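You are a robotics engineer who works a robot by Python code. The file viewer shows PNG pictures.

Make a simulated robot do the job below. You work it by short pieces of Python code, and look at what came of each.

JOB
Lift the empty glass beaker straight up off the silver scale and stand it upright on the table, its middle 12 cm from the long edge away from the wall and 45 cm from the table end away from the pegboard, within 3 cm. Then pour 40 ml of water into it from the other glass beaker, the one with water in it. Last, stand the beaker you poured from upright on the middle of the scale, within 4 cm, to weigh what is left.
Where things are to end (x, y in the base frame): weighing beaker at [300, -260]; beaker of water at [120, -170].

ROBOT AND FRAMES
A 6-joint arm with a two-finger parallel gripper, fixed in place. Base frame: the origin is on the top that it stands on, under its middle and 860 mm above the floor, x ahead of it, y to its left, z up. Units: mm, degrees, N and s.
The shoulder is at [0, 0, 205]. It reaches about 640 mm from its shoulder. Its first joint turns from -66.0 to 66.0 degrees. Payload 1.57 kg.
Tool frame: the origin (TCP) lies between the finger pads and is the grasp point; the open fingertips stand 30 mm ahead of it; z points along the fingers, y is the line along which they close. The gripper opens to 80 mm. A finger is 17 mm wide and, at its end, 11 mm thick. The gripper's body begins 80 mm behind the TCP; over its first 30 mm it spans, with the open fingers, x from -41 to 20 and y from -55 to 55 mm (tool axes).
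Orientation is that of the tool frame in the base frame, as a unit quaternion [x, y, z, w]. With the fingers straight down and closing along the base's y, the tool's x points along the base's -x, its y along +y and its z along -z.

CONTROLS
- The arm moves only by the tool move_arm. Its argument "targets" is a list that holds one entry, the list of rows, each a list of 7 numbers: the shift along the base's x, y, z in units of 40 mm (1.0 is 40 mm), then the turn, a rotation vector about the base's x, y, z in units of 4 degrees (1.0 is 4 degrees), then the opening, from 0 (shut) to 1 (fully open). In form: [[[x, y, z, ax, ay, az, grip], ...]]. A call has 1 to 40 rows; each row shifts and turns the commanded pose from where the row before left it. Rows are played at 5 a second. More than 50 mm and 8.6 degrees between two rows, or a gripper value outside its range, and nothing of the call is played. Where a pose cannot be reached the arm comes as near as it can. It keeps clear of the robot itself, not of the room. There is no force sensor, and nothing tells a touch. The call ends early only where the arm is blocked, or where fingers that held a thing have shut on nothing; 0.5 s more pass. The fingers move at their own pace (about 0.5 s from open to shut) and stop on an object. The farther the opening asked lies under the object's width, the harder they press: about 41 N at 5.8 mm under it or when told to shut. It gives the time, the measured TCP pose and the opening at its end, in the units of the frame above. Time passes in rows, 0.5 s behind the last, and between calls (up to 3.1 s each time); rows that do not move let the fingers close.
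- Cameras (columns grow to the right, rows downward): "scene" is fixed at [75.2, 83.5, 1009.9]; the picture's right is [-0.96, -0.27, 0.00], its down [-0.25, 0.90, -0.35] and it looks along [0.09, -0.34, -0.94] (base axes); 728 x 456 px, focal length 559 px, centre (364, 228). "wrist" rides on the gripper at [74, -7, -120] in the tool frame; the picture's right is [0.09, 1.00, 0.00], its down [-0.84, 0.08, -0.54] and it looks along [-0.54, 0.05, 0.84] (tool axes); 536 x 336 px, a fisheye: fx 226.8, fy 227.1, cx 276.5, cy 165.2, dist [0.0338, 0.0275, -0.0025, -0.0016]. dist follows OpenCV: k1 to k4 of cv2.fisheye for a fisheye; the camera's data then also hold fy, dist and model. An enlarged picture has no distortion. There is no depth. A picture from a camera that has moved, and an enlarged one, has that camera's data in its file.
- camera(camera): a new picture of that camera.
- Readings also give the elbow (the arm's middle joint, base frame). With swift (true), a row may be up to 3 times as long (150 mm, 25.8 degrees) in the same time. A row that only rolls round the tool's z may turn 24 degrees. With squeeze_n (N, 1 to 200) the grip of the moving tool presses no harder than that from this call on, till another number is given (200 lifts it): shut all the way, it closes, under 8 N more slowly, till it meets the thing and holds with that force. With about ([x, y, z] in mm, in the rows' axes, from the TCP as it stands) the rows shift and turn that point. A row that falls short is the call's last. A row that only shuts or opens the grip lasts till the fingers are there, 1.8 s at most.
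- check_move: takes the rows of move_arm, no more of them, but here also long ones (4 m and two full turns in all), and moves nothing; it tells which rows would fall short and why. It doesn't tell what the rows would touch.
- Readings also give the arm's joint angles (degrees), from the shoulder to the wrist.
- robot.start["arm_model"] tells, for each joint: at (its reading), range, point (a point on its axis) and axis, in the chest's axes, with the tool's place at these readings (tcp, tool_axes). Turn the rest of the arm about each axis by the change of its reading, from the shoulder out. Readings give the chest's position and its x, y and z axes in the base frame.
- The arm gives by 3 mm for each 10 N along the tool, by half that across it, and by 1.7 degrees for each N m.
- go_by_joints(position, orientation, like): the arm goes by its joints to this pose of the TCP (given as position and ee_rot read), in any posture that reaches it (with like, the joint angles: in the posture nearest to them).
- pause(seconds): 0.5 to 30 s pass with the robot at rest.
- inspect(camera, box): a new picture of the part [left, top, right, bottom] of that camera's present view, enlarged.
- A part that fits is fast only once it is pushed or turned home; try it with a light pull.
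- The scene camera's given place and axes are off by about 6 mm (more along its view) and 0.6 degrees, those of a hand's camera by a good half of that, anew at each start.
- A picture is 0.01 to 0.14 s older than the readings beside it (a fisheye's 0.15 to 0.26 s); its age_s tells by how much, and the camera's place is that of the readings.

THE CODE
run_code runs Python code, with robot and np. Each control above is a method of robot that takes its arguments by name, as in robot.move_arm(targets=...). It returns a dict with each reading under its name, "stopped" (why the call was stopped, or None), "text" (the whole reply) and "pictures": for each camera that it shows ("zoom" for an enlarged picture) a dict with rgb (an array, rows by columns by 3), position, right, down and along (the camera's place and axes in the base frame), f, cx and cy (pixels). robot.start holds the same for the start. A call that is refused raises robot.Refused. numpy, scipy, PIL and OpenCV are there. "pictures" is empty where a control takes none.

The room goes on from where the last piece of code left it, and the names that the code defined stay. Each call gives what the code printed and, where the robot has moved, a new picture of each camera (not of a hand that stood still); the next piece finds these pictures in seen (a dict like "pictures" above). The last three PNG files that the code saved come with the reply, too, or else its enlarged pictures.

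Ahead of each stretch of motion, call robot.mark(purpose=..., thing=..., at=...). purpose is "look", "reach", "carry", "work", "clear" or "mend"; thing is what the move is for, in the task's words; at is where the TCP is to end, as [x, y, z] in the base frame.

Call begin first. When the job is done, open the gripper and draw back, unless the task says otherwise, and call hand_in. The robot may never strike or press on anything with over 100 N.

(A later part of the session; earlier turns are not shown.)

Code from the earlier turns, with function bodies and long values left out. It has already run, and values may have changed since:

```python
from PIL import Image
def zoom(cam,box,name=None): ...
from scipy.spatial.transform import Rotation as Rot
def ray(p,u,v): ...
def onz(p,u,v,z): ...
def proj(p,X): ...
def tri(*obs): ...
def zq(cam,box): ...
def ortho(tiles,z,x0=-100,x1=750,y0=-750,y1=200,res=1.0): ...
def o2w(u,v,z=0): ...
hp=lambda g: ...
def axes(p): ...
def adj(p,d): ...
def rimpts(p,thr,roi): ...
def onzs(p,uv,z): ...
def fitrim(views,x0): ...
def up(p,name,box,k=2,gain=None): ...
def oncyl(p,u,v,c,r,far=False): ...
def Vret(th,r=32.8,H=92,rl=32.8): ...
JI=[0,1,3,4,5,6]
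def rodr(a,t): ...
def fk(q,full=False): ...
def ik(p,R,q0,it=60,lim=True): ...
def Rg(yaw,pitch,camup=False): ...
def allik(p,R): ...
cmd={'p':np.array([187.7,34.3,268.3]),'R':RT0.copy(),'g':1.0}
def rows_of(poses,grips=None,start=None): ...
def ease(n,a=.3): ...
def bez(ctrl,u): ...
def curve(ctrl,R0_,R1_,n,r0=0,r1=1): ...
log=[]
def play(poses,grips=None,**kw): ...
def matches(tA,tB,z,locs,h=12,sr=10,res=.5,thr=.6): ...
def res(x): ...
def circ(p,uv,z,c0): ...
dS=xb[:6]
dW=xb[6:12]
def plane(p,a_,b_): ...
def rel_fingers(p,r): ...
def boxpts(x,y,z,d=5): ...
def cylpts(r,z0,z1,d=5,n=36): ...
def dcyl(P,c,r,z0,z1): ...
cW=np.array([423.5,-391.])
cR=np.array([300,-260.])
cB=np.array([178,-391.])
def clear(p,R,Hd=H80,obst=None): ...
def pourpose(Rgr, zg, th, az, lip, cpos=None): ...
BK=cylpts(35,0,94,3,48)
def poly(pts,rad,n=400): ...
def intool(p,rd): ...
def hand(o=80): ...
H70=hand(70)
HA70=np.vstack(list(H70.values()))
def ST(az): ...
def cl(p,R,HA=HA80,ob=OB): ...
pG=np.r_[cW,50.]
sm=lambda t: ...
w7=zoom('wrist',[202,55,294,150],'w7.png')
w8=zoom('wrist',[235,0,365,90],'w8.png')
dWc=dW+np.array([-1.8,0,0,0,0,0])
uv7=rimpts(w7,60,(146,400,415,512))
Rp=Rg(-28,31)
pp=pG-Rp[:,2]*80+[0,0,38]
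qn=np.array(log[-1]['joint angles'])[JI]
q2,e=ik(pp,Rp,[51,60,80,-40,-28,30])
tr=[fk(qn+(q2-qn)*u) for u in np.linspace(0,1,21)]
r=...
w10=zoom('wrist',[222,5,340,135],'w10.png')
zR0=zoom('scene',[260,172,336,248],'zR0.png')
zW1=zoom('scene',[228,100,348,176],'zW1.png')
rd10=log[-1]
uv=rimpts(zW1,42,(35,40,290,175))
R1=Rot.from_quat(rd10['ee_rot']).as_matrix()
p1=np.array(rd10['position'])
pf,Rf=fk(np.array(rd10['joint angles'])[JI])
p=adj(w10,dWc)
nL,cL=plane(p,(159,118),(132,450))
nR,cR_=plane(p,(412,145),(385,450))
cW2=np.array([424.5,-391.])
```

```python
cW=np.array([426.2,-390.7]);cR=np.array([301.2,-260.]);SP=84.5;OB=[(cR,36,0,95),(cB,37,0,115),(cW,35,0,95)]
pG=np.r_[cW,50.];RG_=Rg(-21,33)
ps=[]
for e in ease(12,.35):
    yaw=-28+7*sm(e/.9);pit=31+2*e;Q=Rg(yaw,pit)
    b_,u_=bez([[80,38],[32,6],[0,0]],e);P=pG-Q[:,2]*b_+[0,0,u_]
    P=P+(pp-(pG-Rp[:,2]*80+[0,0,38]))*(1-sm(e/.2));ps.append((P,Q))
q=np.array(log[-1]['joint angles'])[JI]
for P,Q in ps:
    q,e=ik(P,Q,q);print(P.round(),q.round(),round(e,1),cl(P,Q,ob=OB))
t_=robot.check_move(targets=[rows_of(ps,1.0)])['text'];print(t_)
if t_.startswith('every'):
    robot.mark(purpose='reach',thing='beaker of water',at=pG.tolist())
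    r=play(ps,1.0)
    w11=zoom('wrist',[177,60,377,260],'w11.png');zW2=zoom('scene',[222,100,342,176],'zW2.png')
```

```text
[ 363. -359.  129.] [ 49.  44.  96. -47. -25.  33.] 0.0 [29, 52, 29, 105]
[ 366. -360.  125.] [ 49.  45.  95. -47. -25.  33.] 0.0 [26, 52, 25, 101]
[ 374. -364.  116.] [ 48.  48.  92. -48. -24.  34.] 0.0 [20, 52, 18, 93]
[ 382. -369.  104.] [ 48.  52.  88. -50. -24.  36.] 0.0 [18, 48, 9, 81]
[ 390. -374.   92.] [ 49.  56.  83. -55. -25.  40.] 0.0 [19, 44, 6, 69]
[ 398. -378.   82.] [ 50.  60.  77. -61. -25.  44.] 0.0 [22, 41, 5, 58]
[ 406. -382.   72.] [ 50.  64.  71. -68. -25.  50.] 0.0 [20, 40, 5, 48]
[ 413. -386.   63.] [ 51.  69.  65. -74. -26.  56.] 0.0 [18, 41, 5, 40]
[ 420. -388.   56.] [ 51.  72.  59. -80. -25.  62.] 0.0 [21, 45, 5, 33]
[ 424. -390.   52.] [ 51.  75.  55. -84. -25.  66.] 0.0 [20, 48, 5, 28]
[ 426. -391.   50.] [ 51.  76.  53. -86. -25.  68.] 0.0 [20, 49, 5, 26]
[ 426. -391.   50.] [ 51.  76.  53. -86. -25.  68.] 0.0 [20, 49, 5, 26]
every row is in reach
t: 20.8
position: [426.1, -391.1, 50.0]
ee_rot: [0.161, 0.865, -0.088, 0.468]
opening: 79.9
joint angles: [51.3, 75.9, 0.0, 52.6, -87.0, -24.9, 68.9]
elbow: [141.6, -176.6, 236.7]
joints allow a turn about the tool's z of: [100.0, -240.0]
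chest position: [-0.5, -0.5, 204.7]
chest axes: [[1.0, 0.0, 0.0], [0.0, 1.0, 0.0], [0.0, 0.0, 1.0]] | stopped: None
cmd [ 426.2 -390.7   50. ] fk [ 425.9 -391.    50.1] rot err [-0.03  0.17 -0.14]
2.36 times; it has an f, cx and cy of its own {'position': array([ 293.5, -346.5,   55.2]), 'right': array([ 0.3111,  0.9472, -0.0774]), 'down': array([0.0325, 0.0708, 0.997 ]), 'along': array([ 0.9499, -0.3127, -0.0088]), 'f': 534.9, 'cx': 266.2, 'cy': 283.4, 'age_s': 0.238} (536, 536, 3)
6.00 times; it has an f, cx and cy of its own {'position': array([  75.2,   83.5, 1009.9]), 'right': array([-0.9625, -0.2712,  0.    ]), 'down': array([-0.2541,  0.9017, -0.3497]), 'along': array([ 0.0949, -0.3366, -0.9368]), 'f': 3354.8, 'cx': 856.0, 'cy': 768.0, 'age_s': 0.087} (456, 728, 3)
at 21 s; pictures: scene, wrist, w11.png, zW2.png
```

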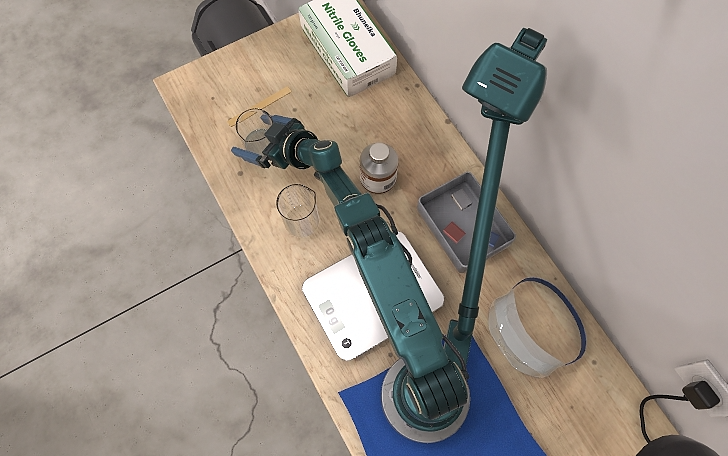

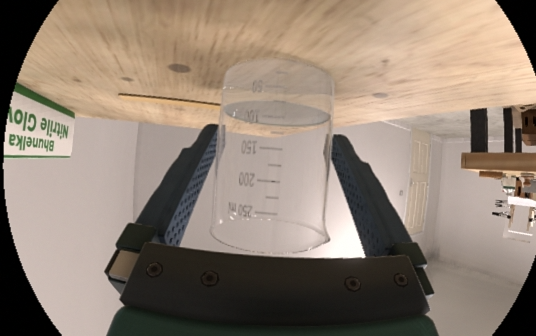

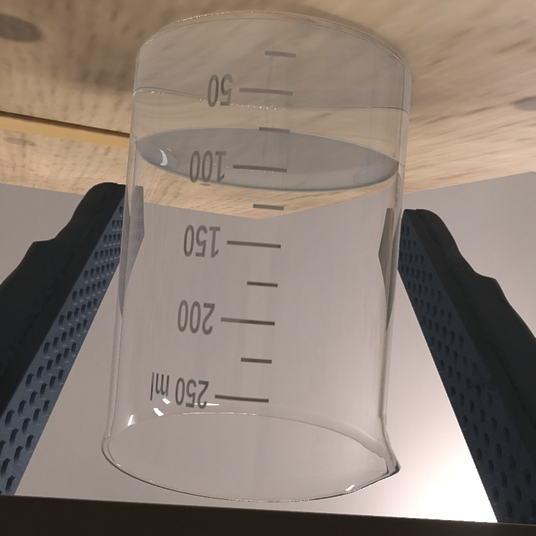

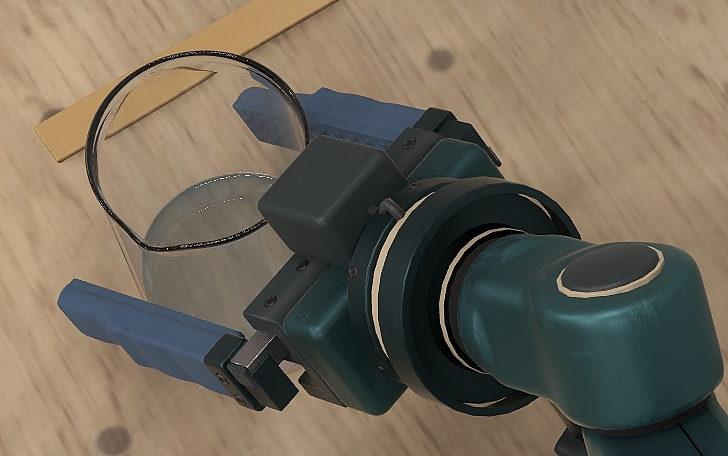

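```python
r=play([(cmd['p'],cmd['R'])],0.0,squeeze_n=24);rdG=r
w12=zoom('wrist',[177,60,377,260],'w12.png')
AZ=70.;S_,T_=ST(AZ)
B0=Rot.from_euler('z',SP,degrees=True).as_matrix()
def ori(az,th): return Rot.from_euler('ZY',[az,th],degrees=True).as_matrix()@B0.T@RG_
BKt=(BK-[0,0,50])@RG_   # beaker in tool axes
OB2=[(cR,35.5,0,94.5),(cB,37,0,115)]
lip=np.r_[cR,132]-13*S_-3*T_
P60,Q60,o,B=pourpose(RG_,50,58,AZ,lip);print(P60)
f=poly([pG,pG+[-4,2,70],P60+[22,-32,6],P60],[(50,60),(40,20)])
ps=[(f(e),ori(SP+(AZ-SP)*sm((e-.3)/.6),58*th)) for e,th in zip(np.r_[ease(22,.35),np.ones(4)],np.r_[np.zeros(10),ease(16,.35)])]
q=np.array(r['joint angles'])[JI]
for P,Q in ps:
    q,e=ik(P,Q,q);print(P.round(),q.round(),round(e,1),cl(P,Q,HA70,OB2),cl(P,Q,BKt,OB2))
for th in (62,66,70,74,78,80):
    P,Q,o,B=pourpose(RG_,50,th,AZ,lip);q,e=ik(P,Q,q);print(th,P.round(),q.round(),round(e,1),cl(P,Q,HA70,OB2),cl(P,Q,BKt,OB2),fk(q,True)[2][[2,4]].round())
```

```text
t: 21.5
position: [426.0, -391.2, 50.1]
ee_rot: [0.161, 0.865, -0.087, 0.467]
opening: 69.7
joint angles: [51.3, 75.9, 0.0, 52.6, -87.0, -25.0, 69.1]
elbow: [140.1, -176.4, 235.9]
joints allow a turn about the tool's z of: [100.0, -240.0]
chest position: [-0.5, -0.5, 204.7]
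chest axes: [[1.0, 0.0, 0.0], [0.0, 1.0, 0.0], [0.0, 0.0, 1.0]] | stopped: None
cmd [ 426.2 -390.7   50. ] fk [ 426.1 -390.7   50.3] rot err [ 0.09  0.26 -0.09]
2.36 times; it has an f, cx and cy of its own {'position': array([ 293.4, -346.6,   55.2]), 'right': array([ 0.3116,  0.9471, -0.0763]), 'down': array([0.0319, 0.0698, 0.9971]), 'along': array([ 0.9496, -0.3131, -0.0085]), 'f': 534.9, 'cx': 266.2, 'cy': 283.4, 'age_s': 0.221} (536, 536, 3)
[ 275.04658664 -323.08449946  141.12117046]
[ 426. -391.   50.] [ 51.  76.  53. -86. -25.  68.] 0.0 [21, 49, 26] [110, 176, 0]
[ 426. -391.   52.] [ 51.  76.  53. -86. -25.  68.] 0.0 [22, 49, 28] [110, 176, 2]
[ 426. -391.   55.] [ 51.  75.  54. -87. -25.  69.] 0.0 [24, 49, 32] [110, 176, 5]
[ 426. -390.   62.] [ 51.  73.  54. -88. -25.  70.] 0.0 [28, 49, 38] [110, 176, 12]
[ 425. -390.   72.] [ 52.  72.  56. -90. -25.  72.] 0.0 [31, 48, 48] [109, 175, 22]
[ 423. -389.   85.] [ 52.  69.  58. -91. -26.  73.] 0.0 [32, 47, 61] [107, 173, 35]
[ 418. -388.   98.] [ 52.  65.  61. -91. -26.  73.] 0.0 [33, 43, 74] [102, 168, 48]
[ 409. -385.  111.] [ 53.  61.  67. -89. -26.  70.] 0.0 [34, 37, 87] [95, 159, 61]
[ 397. -382.  120.] [ 54.  56.  73. -85. -27.  66.] 0.0 [36, 31, 96] [84, 147, 70]
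[ 383. -378.  127.] [ 54.  52.  81. -79. -26.  60.] 0.0 [39, 28, 103] [73, 134, 77]
[ 369. -374.  132.] [ 53.  47.  88. -71. -25.  52.] 0.0 [44, 32, 108] [62, 119, 81]
[ 354. -370.  135.] [ 52.  43.  95. -60. -24.  42.] 0.0 [49, 37, 110] [52, 105, 84]
[ 339. -366.  138.] [ 51.  39. 100. -45. -23.  29.] 0.0 [54, 40, 112] [44, 90, 86]
[ 324. -362.  141.] [ 49.  36. 105. -28. -22.  12.] 0.0 [48, 45, 112] [39, 74, 87]
[ 310. -357.  144.] [ 46.  33. 110. -11. -24.  -6.] 0.0 [41, 52, 112] [35, 59, 87]
[ 297. -349.  145.] [ 44.  31. 114.   1. -29. -20.] 0.0 [33, 60, 110] [32, 46, 87]
[ 288. -341.  144.] [ 42.  30. 119.   8. -35. -29.] 0.0 [26, 58, 107] [28, 36, 85]
[ 282. -333.  143.] [ 40.  31. 123.  13. -43. -36.] 0.0 [19, 58, 103] [24, 32, 82]
[ 278. -328.  142.] [ 38.  32. 126.  16. -50. -42.] 0.0 [14, 60, 100] [22, 28, 81]
[ 276. -324.  141.] [ 37.  34. 128.  19. -57. -46.] 0.0 [10, 63, 96] [21, 26, 81]
[ 275. -323.  141.] [ 35.  37. 128.  21. -63. -50.] 0.0 [7, 66, 93] [21, 25, 81]
[ 275. -323.  141.] [ 34.  40. 128.  22. -69. -54.] 0.0 [5, 69, 91] [22, 25, 82]
[ 275. -323.  141.] [ 34.  42. 128.  22. -73. -56.] 0.0 [4, 71, 89] [22, 25, 84]
[ 275. -323.  141.] [ 34.  43. 128.  23. -75. -58.] 0.0 [3, 73, 88] [22, 25, 85]
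[ 275. -323.  141.] [ 33.  44. 128.  23. -76. -58.] 0.0 [3, 73, 88] [22, 25, 85]
[ 275. -323.  141.] [ 33.  44. 128.  23. -76. -58.] 0.0 [3, 73, 88] [22, 25, 85]
62 [ 275. -322.  145.] [ 33.  45. 127.  23. -80. -61.] 0.0 [5, 78, 91] [25, 26, 91] [[ 149.  -97.  348.]
 [ 156. -145.  157.]]
66 [ 276. -321.  149.] [ 33.  47. 127.  24. -83. -64.] 0.0 [7, 81, 91] [27, 29, 96] [[ 153.  -98.  344.]
 [ 156. -144.  152.]]
70 [ 276. -320.  152.] [ 32.  48. 127.  24. -87. -67.] 0.0 [9, 81, 91] [30, 31, 102] [[ 156.  -99.  339.]
 [ 157. -143.  147.]]
74 [ 277. -319.  156.] [ 32.  50. 126.  24. -90. -70.] 0.0 [11, 81, 90] [32, 34, 109] [[ 159. -100.  334.]
 [ 157. -142.  142.]]
78 [ 277. -317.  159.] [ 32.  51. 126.  24. -93. -73.] 0.0 [12, 80, 89] [34, 36, 115] [[ 162. -101.  329.]
 [ 157. -141.  137.]]
80 [ 278. -316.  161.] [ 32.  52. 126.  23. -95. -74.] 0.0 [12, 79, 88] [35, 38, 118] [[ 164. -102.  327.]
 [ 157. -141.  134.]]
at 22 s; pictures: scene, wrist, w12.png
```

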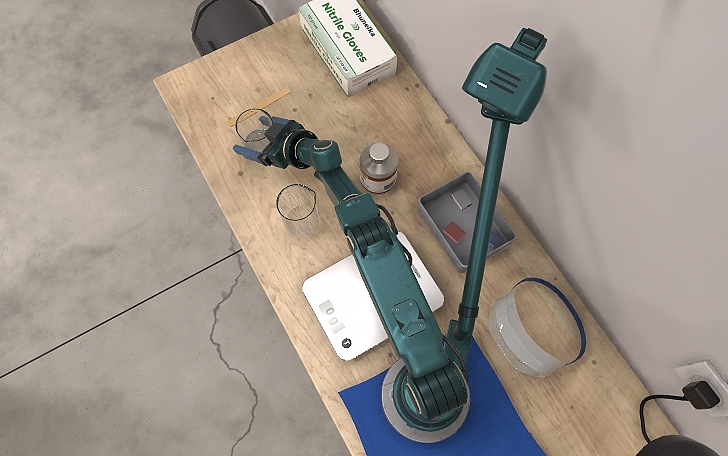

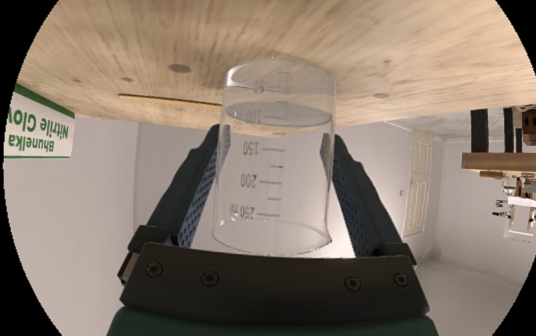

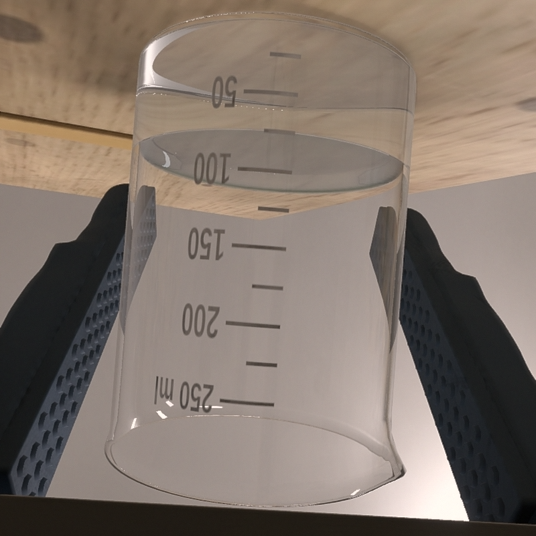

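```python
def lipat(th): return np.r_[cR,np.interp(th,[56,66,72,78],[139,134,131,129])]-12*S_-5*T_
P60,Q60,o,B=pourpose(RG_,50,56,AZ,lipat(56));print(P60)
f=poly([pG,pG+[-4,2,74],P60+[22,-32,5],P60],[(50,60),(40,20)])
ps=[(f(e),ori(SP+(AZ-SP)*sm((e-.3)/.65),56*th)) for e,th in zip(np.r_[ease(25,.35),np.ones(4)],np.r_[np.zeros(12),ease(17,.4)])]
q=np.array(log[-1]['joint angles'])[JI];m=[];qs=[]
for P,Q in ps:
    q,e=ik(P,Q,q);qs.append(q);m.append(cl(P,Q,HA70,OB2)+cl(P,Q,BKt,OB2))
print(np.min(m,0),abs(np.diff(qs,axis=0)).max(0))
for th in (62,66,70,74,78):
    P,Q,o,B=pourpose(RG_,50,th,AZ,lipat(th));print(th,clear(P,Q,H70,OB2))
t_=robot.check_move(targets=[rows_of(ps+[(P,Q)],0.0)])['text'];print(t_)
if t_.startswith('every') and np.min(m,0)[0]>=8:
    robot.mark(purpose='carry',thing='beaker of water',at=P60.tolist())
    r=play(ps,0.0)
    w13=zoom('wrist',[177,60,377,260],'w13.png');w14=zoom('wrist',[300,110,520,300],'w14.png');z13=zoom('scene',[240,140,380,245],'z13.png')
```

```text
[ 273.41185433 -321.72828075  146.18828824]
[ 8 29 26 24 26  0] [ 2.31517079  4.18689247  6.42847432 15.28333044  6.8822636  15.65703651]
62 {'fing': [9, 81, 102], 'body': [22, 98, 95], 'cam': [90, 84, 95]}
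66 {'fing': [9, 85, 102], 'body': [20, 99, 93], 'cam': [89, 84, 96]}
70 {'fing': [10, 89, 101], 'body': [17, 100, 91], 'cam': [88, 83, 97]}
74 {'fing': [10, 90, 99], 'body': [15, 101, 88], 'cam': [87, 83, 99]}
78 {'fing': [10, 89, 98], 'body': [13, 102, 86], 'cam': [87, 82, 101]}
every row is in reach
t: 27.6
position: [272.1, -321.4, 145.6]
ee_rot: [0.014, 0.749, -0.54, 0.384]
opening: 69.6
joint angles: [33.5, 41.1, 0.0, 128.7, 23.0, -73.6, -57.6]
elbow: [139.8, -90.7, 360.8]
joints allow a turn about the tool's z of: [230.0, -110.0]
chest position: [-0.5, -0.5, 204.7]
chest axes: [[1.0, 0.0, 0.0], [0.0, 1.0, 0.0], [0.0, 0.0, 1.0]] | stopped: None
cmd [ 273.4 -321.7  146.2] fk [ 273.1 -321.5  145.8] rot err [ 0.19  0.06 -0.14]
2.36 times; it has an f, cx and cy of its own {'position': array([ 152.6, -253.1,  121.8]), 'right': array([ 0.3669,  0.3787, -0.8497]), 'down': array([0.3215, 0.8055, 0.4978]), 'along': array([ 0.8729, -0.4559,  0.1738]), 'f': 534.9, 'cx': 266.2, 'cy': 283.4, 'age_s': 0.212} (536, 536, 3)
0.94 times; it has an f, cx and cy of its own {'position': array([ 152.7, -253. ,  122. ]), 'right': array([ 0.3669,  0.3788, -0.8497]), 'down': array([0.3216, 0.8054, 0.4979]), 'along': array([ 0.8729, -0.456 ,  0.1736]), 'f': 212.9, 'cx': 79.2, 'cy': 79.2, 'age_s': 0.239} (536, 536, 3)
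4.34 times; it has an f, cx and cy of its own {'position': array([  75.2,   83.5, 1009.9]), 'right': array([-0.9625, -0.2712,  0.    ]), 'down': array([-0.2541,  0.9017, -0.3497]), 'along': array([ 0.0949, -0.3366, -0.9368]), 'f': 2428.2, 'cx': 598.5, 'cy': 382.2, 'age_s': 0.09} (456, 728, 3)
at 28 s; pictures: scene, wrist, w13.png, w14.png, z13.png
```

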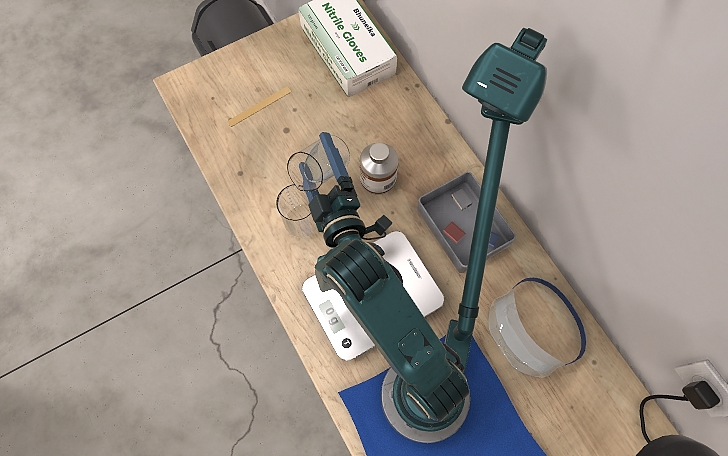

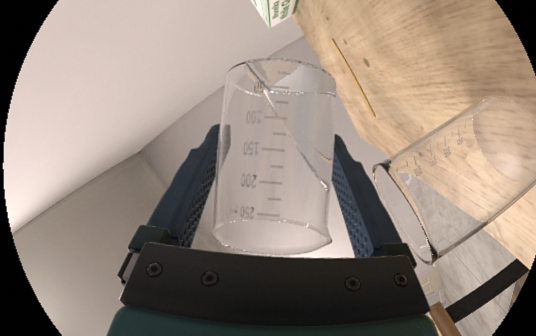

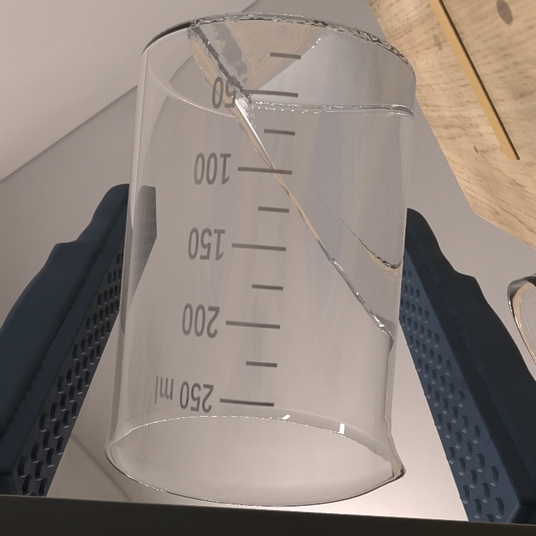

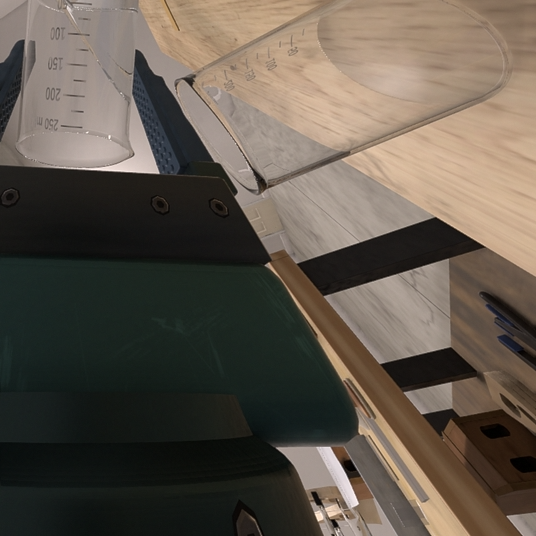

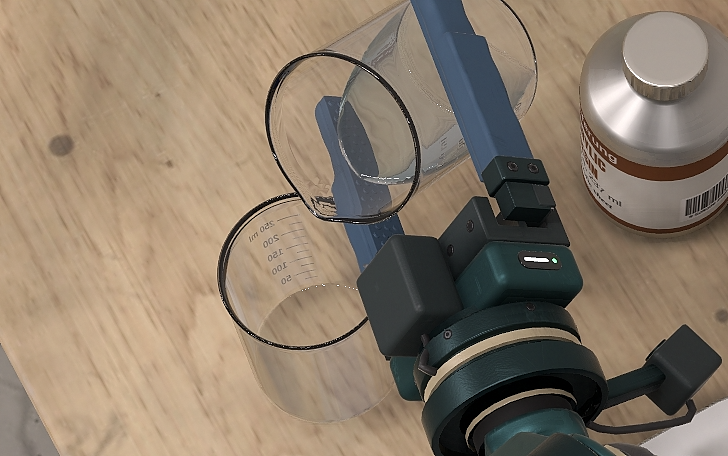

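```python
def SC(p):
    q=adj(p,dS);q['position']=q['position']+[.5,-1.5,0];return q
X,e=tri((SC(z13),322,218),(adj(w13,dWc),404,474));print(X,e,lipat(56),(X[:2]-cR)@S_[:2],(X[:2]-cR)@T_[:2])
uv=rimpts(z13,45,(212,200,345,355));uv=uv[~((uv[:,0]>290)&(uv[:,1]<300))];print(circ(SC(z13),uv,93.5,cR))
print('water tip',tri((SC(z13),366,182),(adj(w13,dWc),392,345)))
r=log[-1];R1=Rot.from_quat(r['ee_rot']).as_matrix();Rg0=Rot.from_quat(rdG['ee_rot']).as_matrix();uT=Rg0.T@[0,0,1.];ax=R1@uT;print(np.degrees(np.arccos(ax[2])),np.degrees(np.arctan2(ax[1],ax[0])))
for H in (60,62,64,66): print(H,Vret(56,H=H))
```

```text
[ 290.5 -265.2  139.8] [1.0, 1.0] [ 292.39729518 -269.56621073  139.        ] -8.546017161671365 -8.276206297115733
[ 302.03182333 -260.19361753   34.37780016]
water tip (array([ 281.3, -290.5,  127. ]), [0.5, 0.5])
55.9055414472913 70.09113282533922
60 56.94193050409563
62 61.40459362616678
64 66.03740624728782
66 70.83810445415142
at 28 s; pictures: none, as the robot has not moved
```

```python
def pp_(th): return pourpose(RG_,50,th,AZ,lipat(th))[:2]
ths=[57,59,61,63,64.5,65.5,66.3,67,67.6,68.2,68.8,69.4,70,70.5,71]
robot.mark(purpose='work',thing='beaker of water',at=pp_(76)[0].tolist())
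r=play([pp_(t) for t in ths],0.0)
def looks(tag):
    A=zq('wrist',[290,160,420,290]);B=zq('wrist',[440,85,535,195]);C=zq('scene',[262,170,352,246])
    for n,p in zip('abc',(A,B,C)): Image.fromarray(p['rgb']).save(tag+n+'.png')
    return A,B,C
L1=looks('p1')
```

```text
t: 31.1
position: [273.7, -317.8, 152.5]
ee_rot: [-0.057, 0.694, -0.627, 0.349]
opening: 69.6
joint angles: [31.9, 48.2, 0.0, 127.5, 24.3, -87.9, -67.3]
elbow: [157.0, -97.0, 337.8]
joints allow a turn about the tool's z of: [240.0, -100.0]
chest position: [-0.5, -0.5, 204.7]
chest axes: [[1.0, 0.0, 0.0], [0.0, 1.0, 0.0], [0.0, 0.0, 1.0]] | stopped: None
cmd [ 274.7 -318.2  152.8] fk [ 274.4 -317.8  153.5] rot err [ 0.3   0.03 -0.16]
at 31 s; pictures: scene, wrist, p1a.png, p1b.png, p1c.png
```

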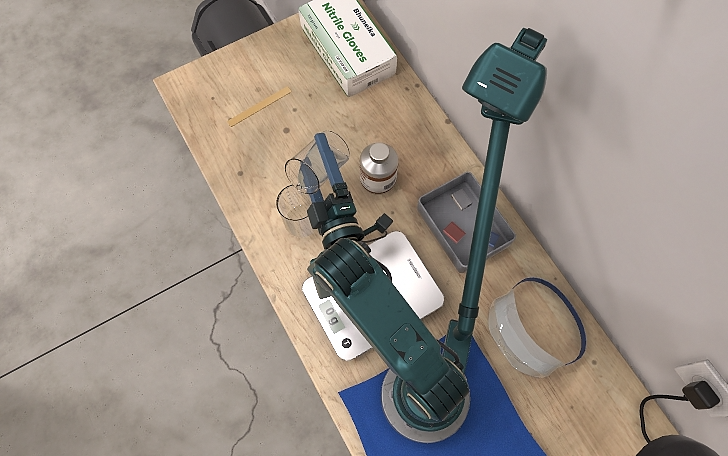

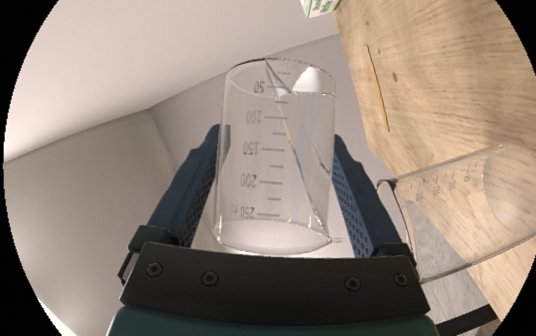

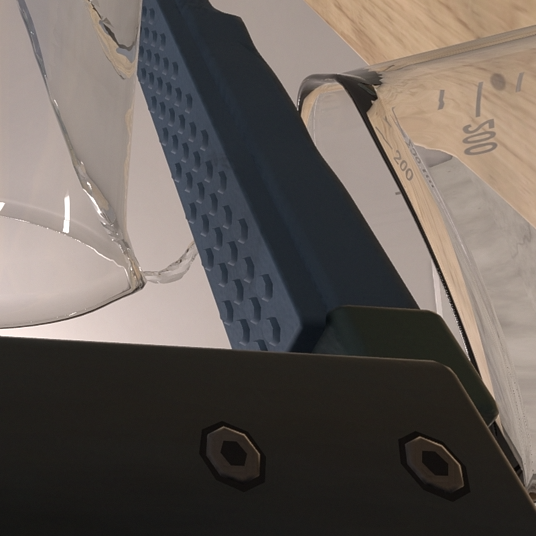

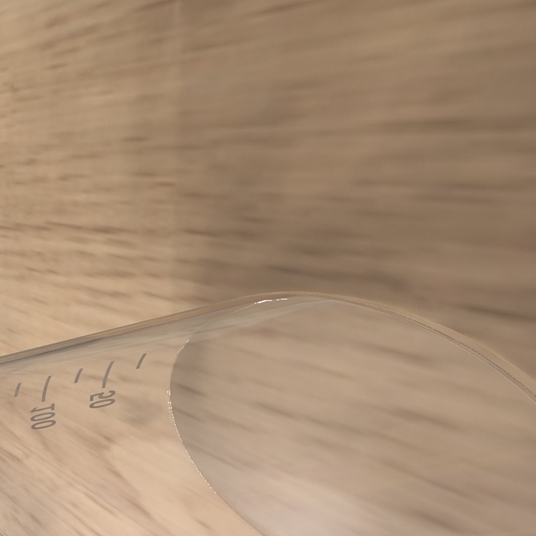

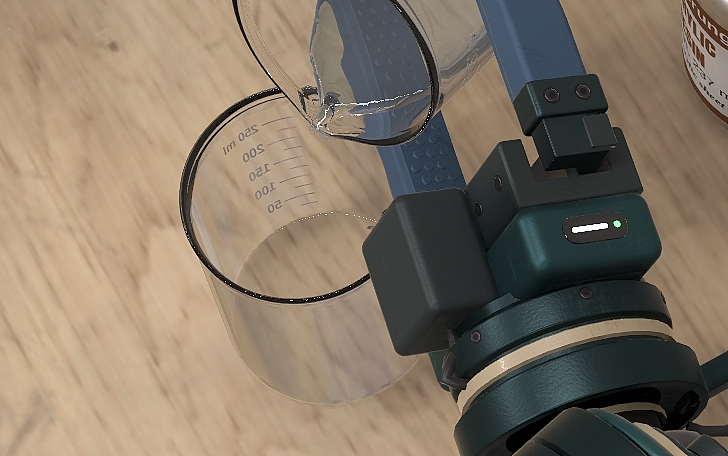

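```python
A=zoom('wrist',[310,205,370,265],'a.png');B=zoom('wrist',[380,130,536,290],'b.png');C=zoom('scene',[270,175,335,240],'c.png')
X,e=tri((SC(L1[2]),318,130),(adj(L1[0],dWc),143,280));print(X,e)
print(proj(adj(L1[0],dWc),[X,X-[0,0,10],X-[0,0,20],X-[0,0,40],X-[0,0,60]]))
```

```text
7.52 times; it has an f, cx and cy of its own {'position': array([ 150.4, -256.4,  125. ]), 'right': array([ 0.2907,  0.1593, -0.9435]), 'down': array([0.3518, 0.8992, 0.2602]), 'along': array([ 0.8898, -0.4076,  0.2054]), 'f': 1706.1, 'cx': -254.0, 'cy': -303.8, 'age_s': 0.226} (536, 536, 3)
0.99 times; it has an f, cx and cy of its own {'position': array([ 150.4, -256.4,  125. ]), 'right': array([ 0.2907,  0.1593, -0.9435]), 'down': array([0.3518, 0.8992, 0.2602]), 'along': array([ 0.8898, -0.4076,  0.2054]), 'f': 223.8, 'cx': 56.0, 'cy': 56.0, 'age_s': 0.216} (536, 536, 3)
7.02 times; it has an f, cx and cy of its own {'position': array([  75.2,   83.5, 1009.9]), 'right': array([-0.9625, -0.2712,  0.    ]), 'down': array([-0.2541,  0.9017, -0.3497]), 'along': array([ 0.0949, -0.3366, -0.9368]), 'f': 3922.5, 'cx': 795.4, 'cy': 371.8, 'age_s': 0.074} (456, 728, 3)
[ 292.9 -265.4  133.2] [0.4, 0.4]
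[[141.91904316 277.73764392]
 [198.9440482  266.91812247]
 [257.81810347 255.7477753 ]
 [381.48515573 232.28406279]
 [513.72823899 207.19319477]]
at 35 s; pictures: a.png, b.png, c.png
```

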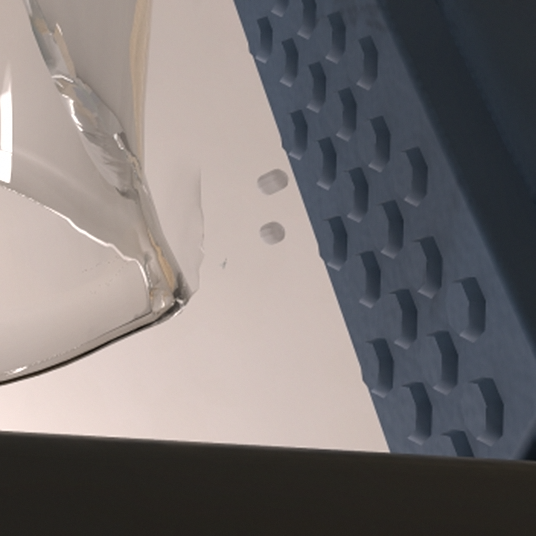

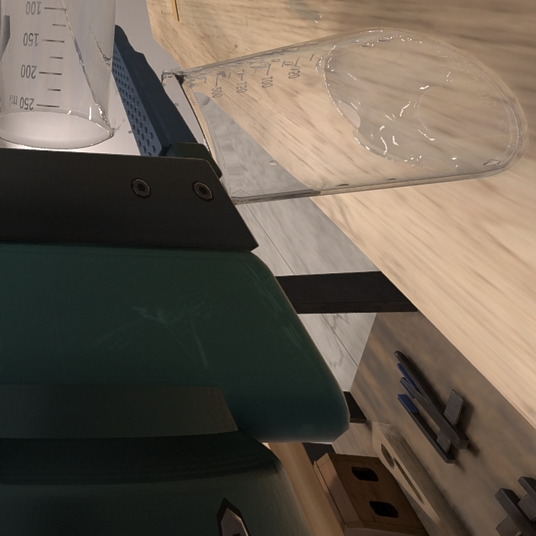

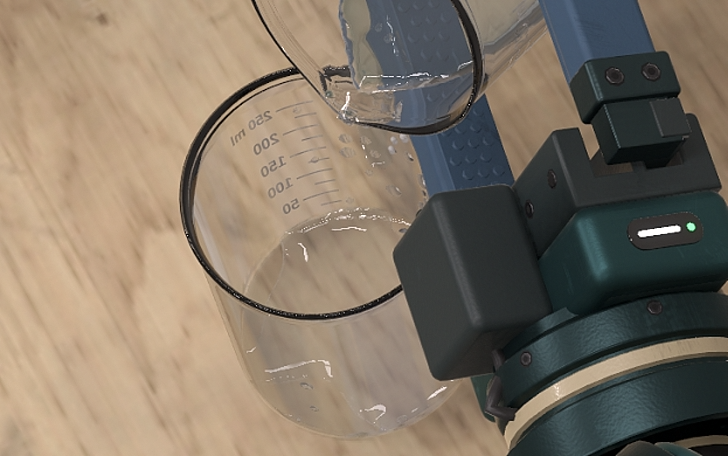

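```python
A=zoom('wrist',[385,115,485,205],'a.png');B=zoom('wrist',[455,140,535,240],'b.png');C=zoom('scene',[275,185,350,245],'c.png')
```

```text
3.26 times; it has an f, cx and cy of its own {'position': array([ 150.4, -256.4,  125. ]), 'right': array([ 0.2907,  0.1593, -0.9435]), 'down': array([0.3518, 0.8992, 0.2602]), 'along': array([ 0.8898, -0.4076,  0.2054]), 'f': 738.4, 'cx': -379.0, 'cy': 291.2, 'age_s': 0.231} (536, 536, 3)
2.50 times; it has an f, cx and cy of its own {'position': array([ 150.4, -256.4,  125. ]), 'right': array([ 0.2908,  0.1592, -0.9435]), 'down': array([0.3518, 0.8992, 0.2602]), 'along': array([ 0.8898, -0.4076,  0.2054]), 'f': 567.8, 'cx': -547.8, 'cy': 161.8, 'age_s': 0.228} (536, 536, 3)
7.60 times; it has an f, cx and cy of its own {'position': array([  75.2,   83.5, 1009.9]), 'right': array([-0.9625, -0.2712,  0.    ]), 'down': array([-0.2541,  0.9017, -0.3497]), 'along': array([ 0.0949, -0.3366, -0.9368]), 'f': 4249.4, 'cx': 755.4, 'cy': 326.8, 'age_s': 0.089} (456, 728, 3)
at 38 s; pictures: a.png, b.png, c.png
```

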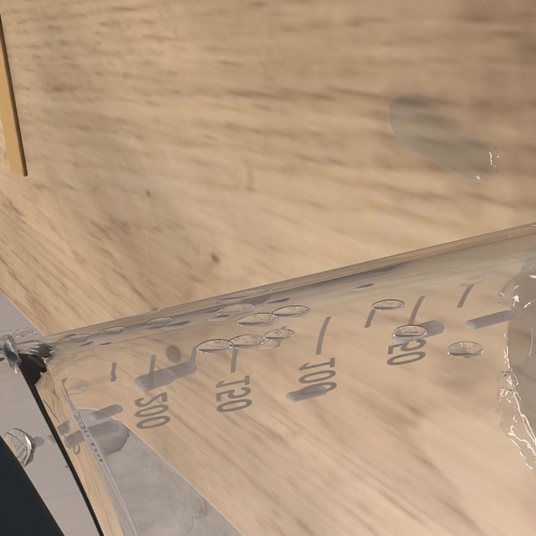

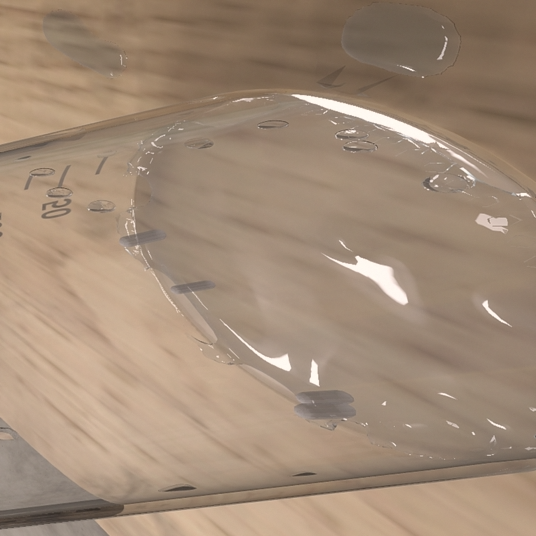

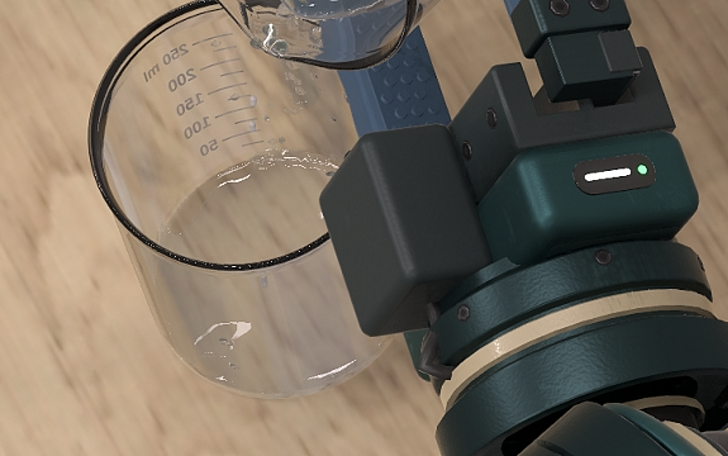

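```python
def lip2(th,k=1,dz=0): return lipat(th)+k*(14*S_+5.5*T_+[0,0,dz])
def pp2(th,k=1): return pourpose(RG_,50,th,AZ,lip2(th,k,DZ))[:2]
for DZ in (0,1,2,3,4,5,6,7,8):
    m=min(dcyl(HA70@Q.T+P,cR,35.5,0,94.5) for P,Q in [pp2(71,.5),pp2(71),pp2(74),pp2(76),pp2(78.5)])
    if m>=4.5:break
print(DZ,m,clear(*pp2(76),H70,OB2))
seq=[(71,.15),(71,.5),(71,.85),(71.5,1),(72.5,1),(73.5,1),(74.4,1),(75.1,1),(75.6,1),(76,1)]
robot.mark(purpose='work',thing='beaker of water',at=pp2(76)[0].tolist())
r=play([pp2(*t) for t in seq],0.0)
A=zoom('wrist',[310,150,470,280],'a.png');B=zoom('wrist',[455,140,535,240],'b.png');C=zoom('scene',[270,175,345,245],'c.png')
```

```text
0 6.025437807437223 {'fing': [6, 104, 98], 'body': [14, 115, 87], 'cam': [82, 91, 100]}
t: 40.5
position: [285.5, -303.3, 156.0]
ee_rot: [-0.082, 0.673, -0.653, 0.337]
opening: 69.6
joint angles: [27.8, 50.4, 0.0, 126.2, 27.8, -91.7, -71.3]
elbow: [169.0, -85.9, 331.0]
joints allow a turn about the tool's z of: [240.0, -100.0]
chest position: [-0.5, -0.5, 204.7]
chest axes: [[1.0, 0.0, 0.0], [0.0, 1.0, 0.0], [0.0, 0.0, 1.0]] | stopped: None
cmd [ 285.4 -305.   155.4] fk [ 285.5 -303.7  156.6] rot err [0.34 0.05 0.05]
2.27 times; it has an f, cx and cy of its own {'position': array([ 160.8, -245.4,  127.4]), 'right': array([ 0.2569,  0.0799, -0.9632]), 'down': array([0.3557, 0.9188, 0.171 ]), 'along': array([ 0.8986, -0.3865,  0.2076]), 'f': 514.8, 'cx': -76.9, 'cy': 108.2, 'age_s': 0.237} (536, 536, 3)
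2.50 times; it has an f, cx and cy of its own {'position': array([ 160.9, -245.4,  127.5]), 'right': array([ 0.2564,  0.0797, -0.9633]), 'down': array([0.3556, 0.9189, 0.1707]), 'along': array([ 0.8988, -0.3863,  0.2073]), 'f': 567.8, 'cx': -547.8, 'cy': 161.8, 'age_s': 0.207} (536, 536, 3)
6.51 times; it has an f, cx and cy of its own {'position': array([  75.2,   83.5, 1009.9]), 'right': array([-0.9625, -0.2712,  0.    ]), 'down': array([-0.2541,  0.9017, -0.3497]), 'along': array([ 0.0949, -0.3366, -0.9368]), 'f': 3642.3, 'cx': 732.1, 'cy': 345.3, 'age_s': 0.089} (456, 728, 3)
at 41 s; pictures: scene, wrist, a.png, b.png, c.png
```

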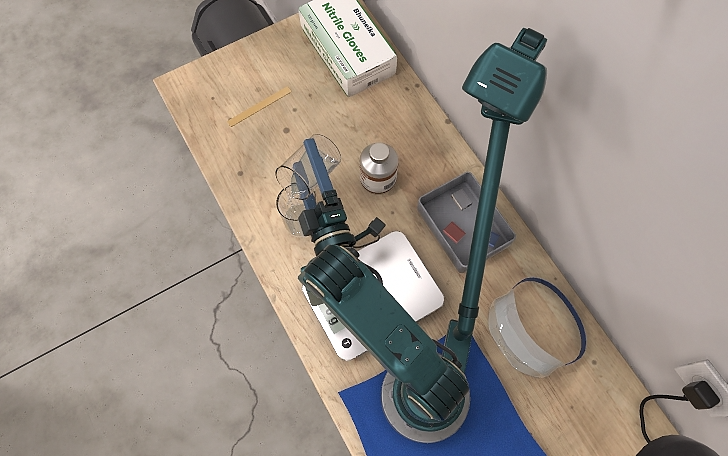

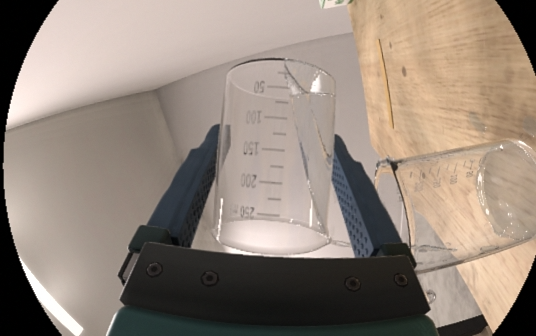

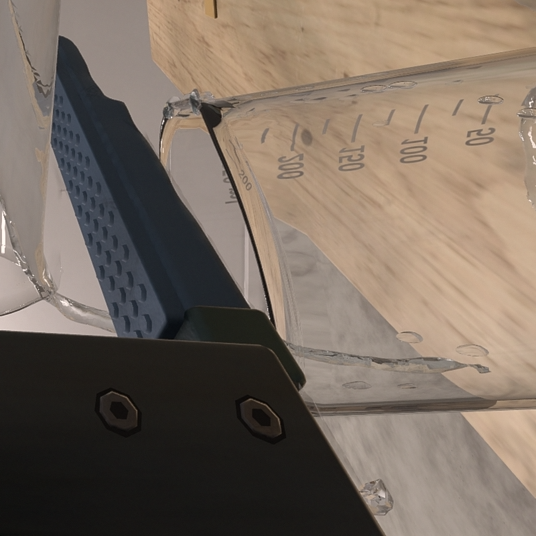

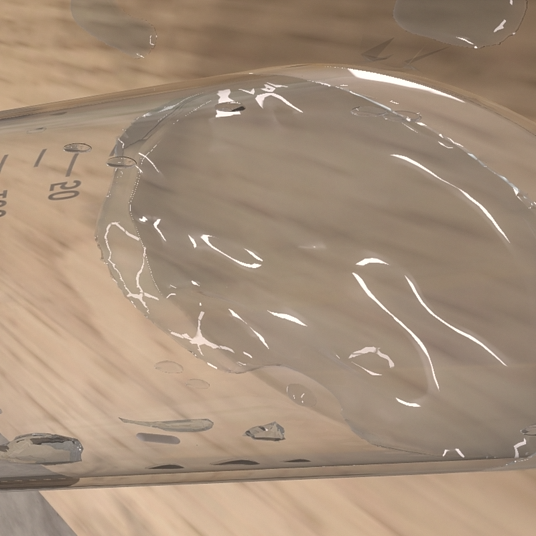

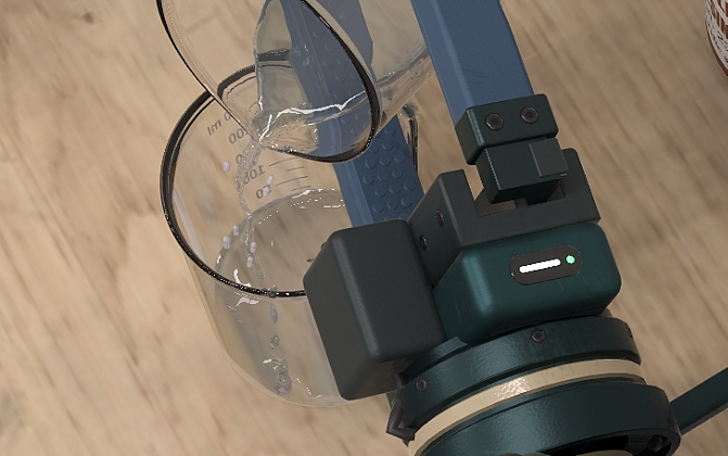

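```python
r=robot.pause(seconds=0.5);print(r['text']);log.append(r)
A=zoom('wrist',[310,150,470,280],'a.png');B=zoom('wrist',[450,140,520,230],'b.png');C=zoom('scene',[270,175,345,245],'c.png');D=zq('wrist',[177,60,377,260])
```

```text
t: 44.5
position: [285.7, -303.2, 156.1]
ee_rot: [-0.082, 0.673, -0.653, 0.337]
opening: 69.6
joint angles: [27.8, 50.4, 0.0, 126.2, 27.8, -91.7, -71.4]
elbow: [167.8, -86.5, 333.6]
chest position: [-0.5, -0.5, 204.7]
chest axes: [[1.0, 0.0, 0.0], [0.0, 1.0, 0.0], [0.0, 0.0, 1.0]]
2.27 times; it has an f, cx and cy of its own {'position': array([ 161. , -245.4,  127.6]), 'right': array([ 0.2565,  0.0796, -0.9633]), 'down': array([0.3553, 0.919 , 0.1705]), 'along': array([ 0.8989, -0.386 ,  0.2074]), 'f': 514.8, 'cx': -76.9, 'cy': 108.2, 'age_s': 0.209} (536, 536, 3)
3.21 times; it has an f, cx and cy of its own {'position': array([ 161. , -245.4,  127.6]), 'right': array([ 0.2565,  0.0796, -0.9633]), 'down': array([0.3554, 0.919 , 0.1705]), 'along': array([ 0.8988, -0.386 ,  0.2075]), 'f': 727.6, 'cx': -673.1, 'cy': 167.8, 'age_s': 0.222} (536, 536, 3)
6.51 times; it has an f, cx and cy of its own {'position': array([  75.2,   83.5, 1009.9]), 'right': array([-0.9625, -0.2712,  0.    ]), 'down': array([-0.2541,  0.9017, -0.3497]), 'along': array([ 0.0949, -0.3366, -0.9368]), 'f': 3642.3, 'cx': 732.1, 'cy': 345.3, 'age_s': 0.08} (456, 728, 3)
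at 45 s; pictures: scene, wrist, a.png, b.png, c.png
```

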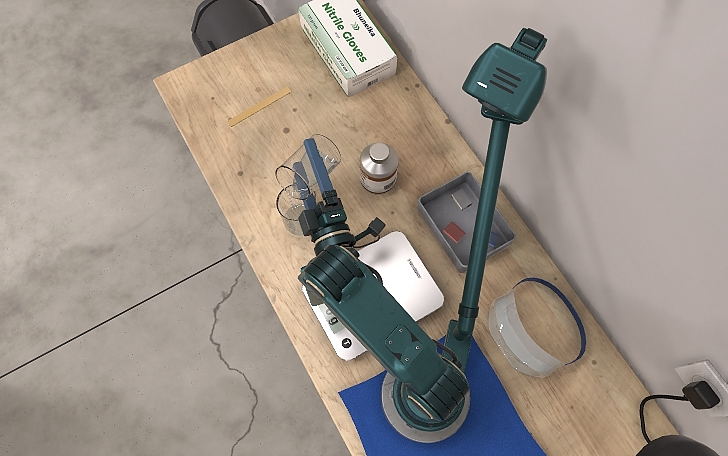

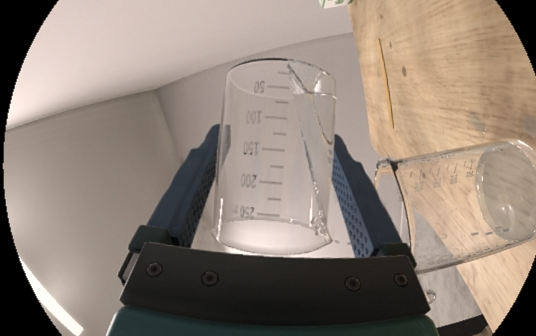

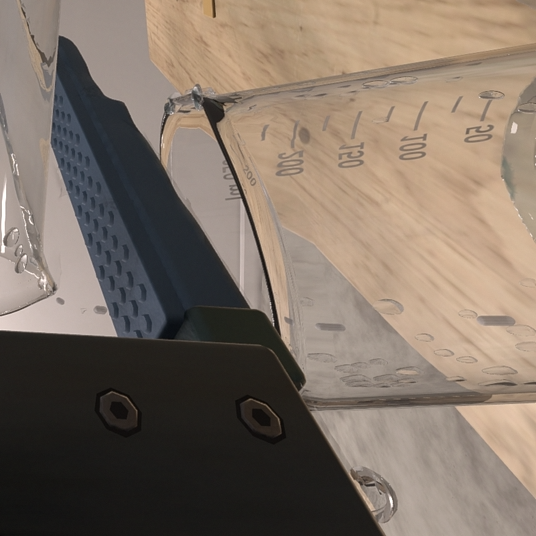

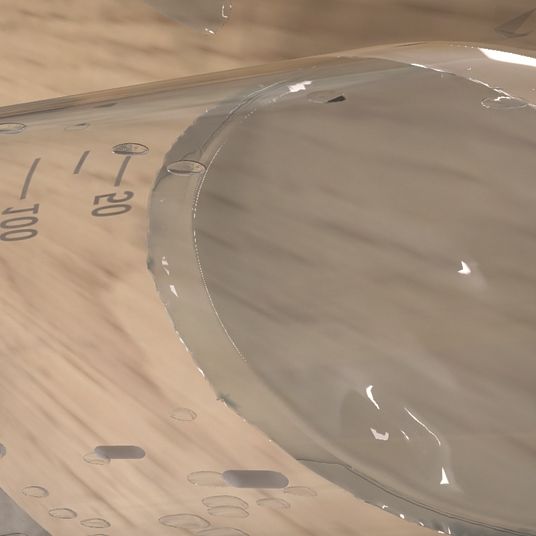

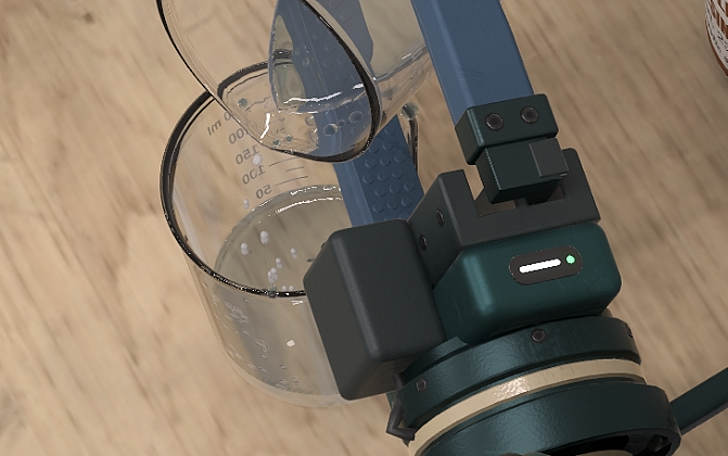

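```python
p=adj(B,dWc);cc=np.array([301.7,-260.1])
for n,(u,v) in {100:(31,178),75:(82,162),50:(121,172)}.items(): print(n,oncyl(p,u,v,cc,34.4,True).round(1))
print('water',[oncyl(p,u,v,cc,32.8,True).round(1) for u,v in [(168,158),(152,190),(148,240),(160,295),(200,370),(260,430)]])
print('bottom',[oncyl(p,u,v,cc,32.8,True).round(1) for u,v in [(212,155),(200,185),(194,225),(205,280),(245,360)]])
B2=zoom('wrist',[448,145,505,205],'b.png');C2=zoom('scene',[275,188,322,240],'c.png');D2=zoom('wrist',[177,60,377,260],'d.png')
```

```text
100 [ 321.8 -288.    29.5]
75 [ 320.1 -289.2   21.8]
50 [ 323.1 -287.    14.8]
water [array([ 319.7, -287.5,    9.5]), array([ 324.9, -283.3,   10.4]), array([ 330.8, -275.3,   10.7]), array([ 334.1, -265.5,   11. ]), array([ 333.4, -251.8,   11.4]), array([ 328.7, -241.4,   10.9])]
bottom [array([ 320.4, -287.1,    2.7]), array([ 325.1, -283.1,    3. ]), array([ 329.9, -276.8,    3.5]), array([ 333.7, -267.2,    3.5]), array([ 333.7, -252.8,    4.2])]
4.43 times; it has an f, cx and cy of its own {'position': array([ 161. , -245.4,  127.6]), 'right': array([ 0.2565,  0.0796, -0.9633]), 'down': array([0.3553, 0.919 , 0.1705]), 'along': array([ 0.8989, -0.386 ,  0.2075]), 'f': 1005.8, 'cx': -913.6, 'cy': 205.0, 'age_s': 0.214} (536, 536, 3)
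8.77 times; it has an f, cx and cy of its own {'position': array([  75.2,   83.5, 1009.9]), 'right': array([-0.9625, -0.2712,  0.    ]), 'down': array([-0.2541,  0.9017, -0.3497]), 'along': array([ 0.0949, -0.3366, -0.9368]), 'f': 4903.1, 'cx': 938.4, 'cy': 350.8, 'age_s': 0.096} (456, 728, 3)
2.36 times; it has an f, cx and cy of its own {'position': array([ 161. , -245.4,  127.6]), 'right': array([ 0.2565,  0.0796, -0.9633]), 'down': array([0.3553, 0.919 , 0.1705]), 'along': array([ 0.8989, -0.386 ,  0.2075]), 'f': 534.9, 'cx': 266.2, 'cy': 283.4, 'age_s': 0.214} (536, 536, 3)
at 48 s; pictures: b.png, c.png, d.png
```

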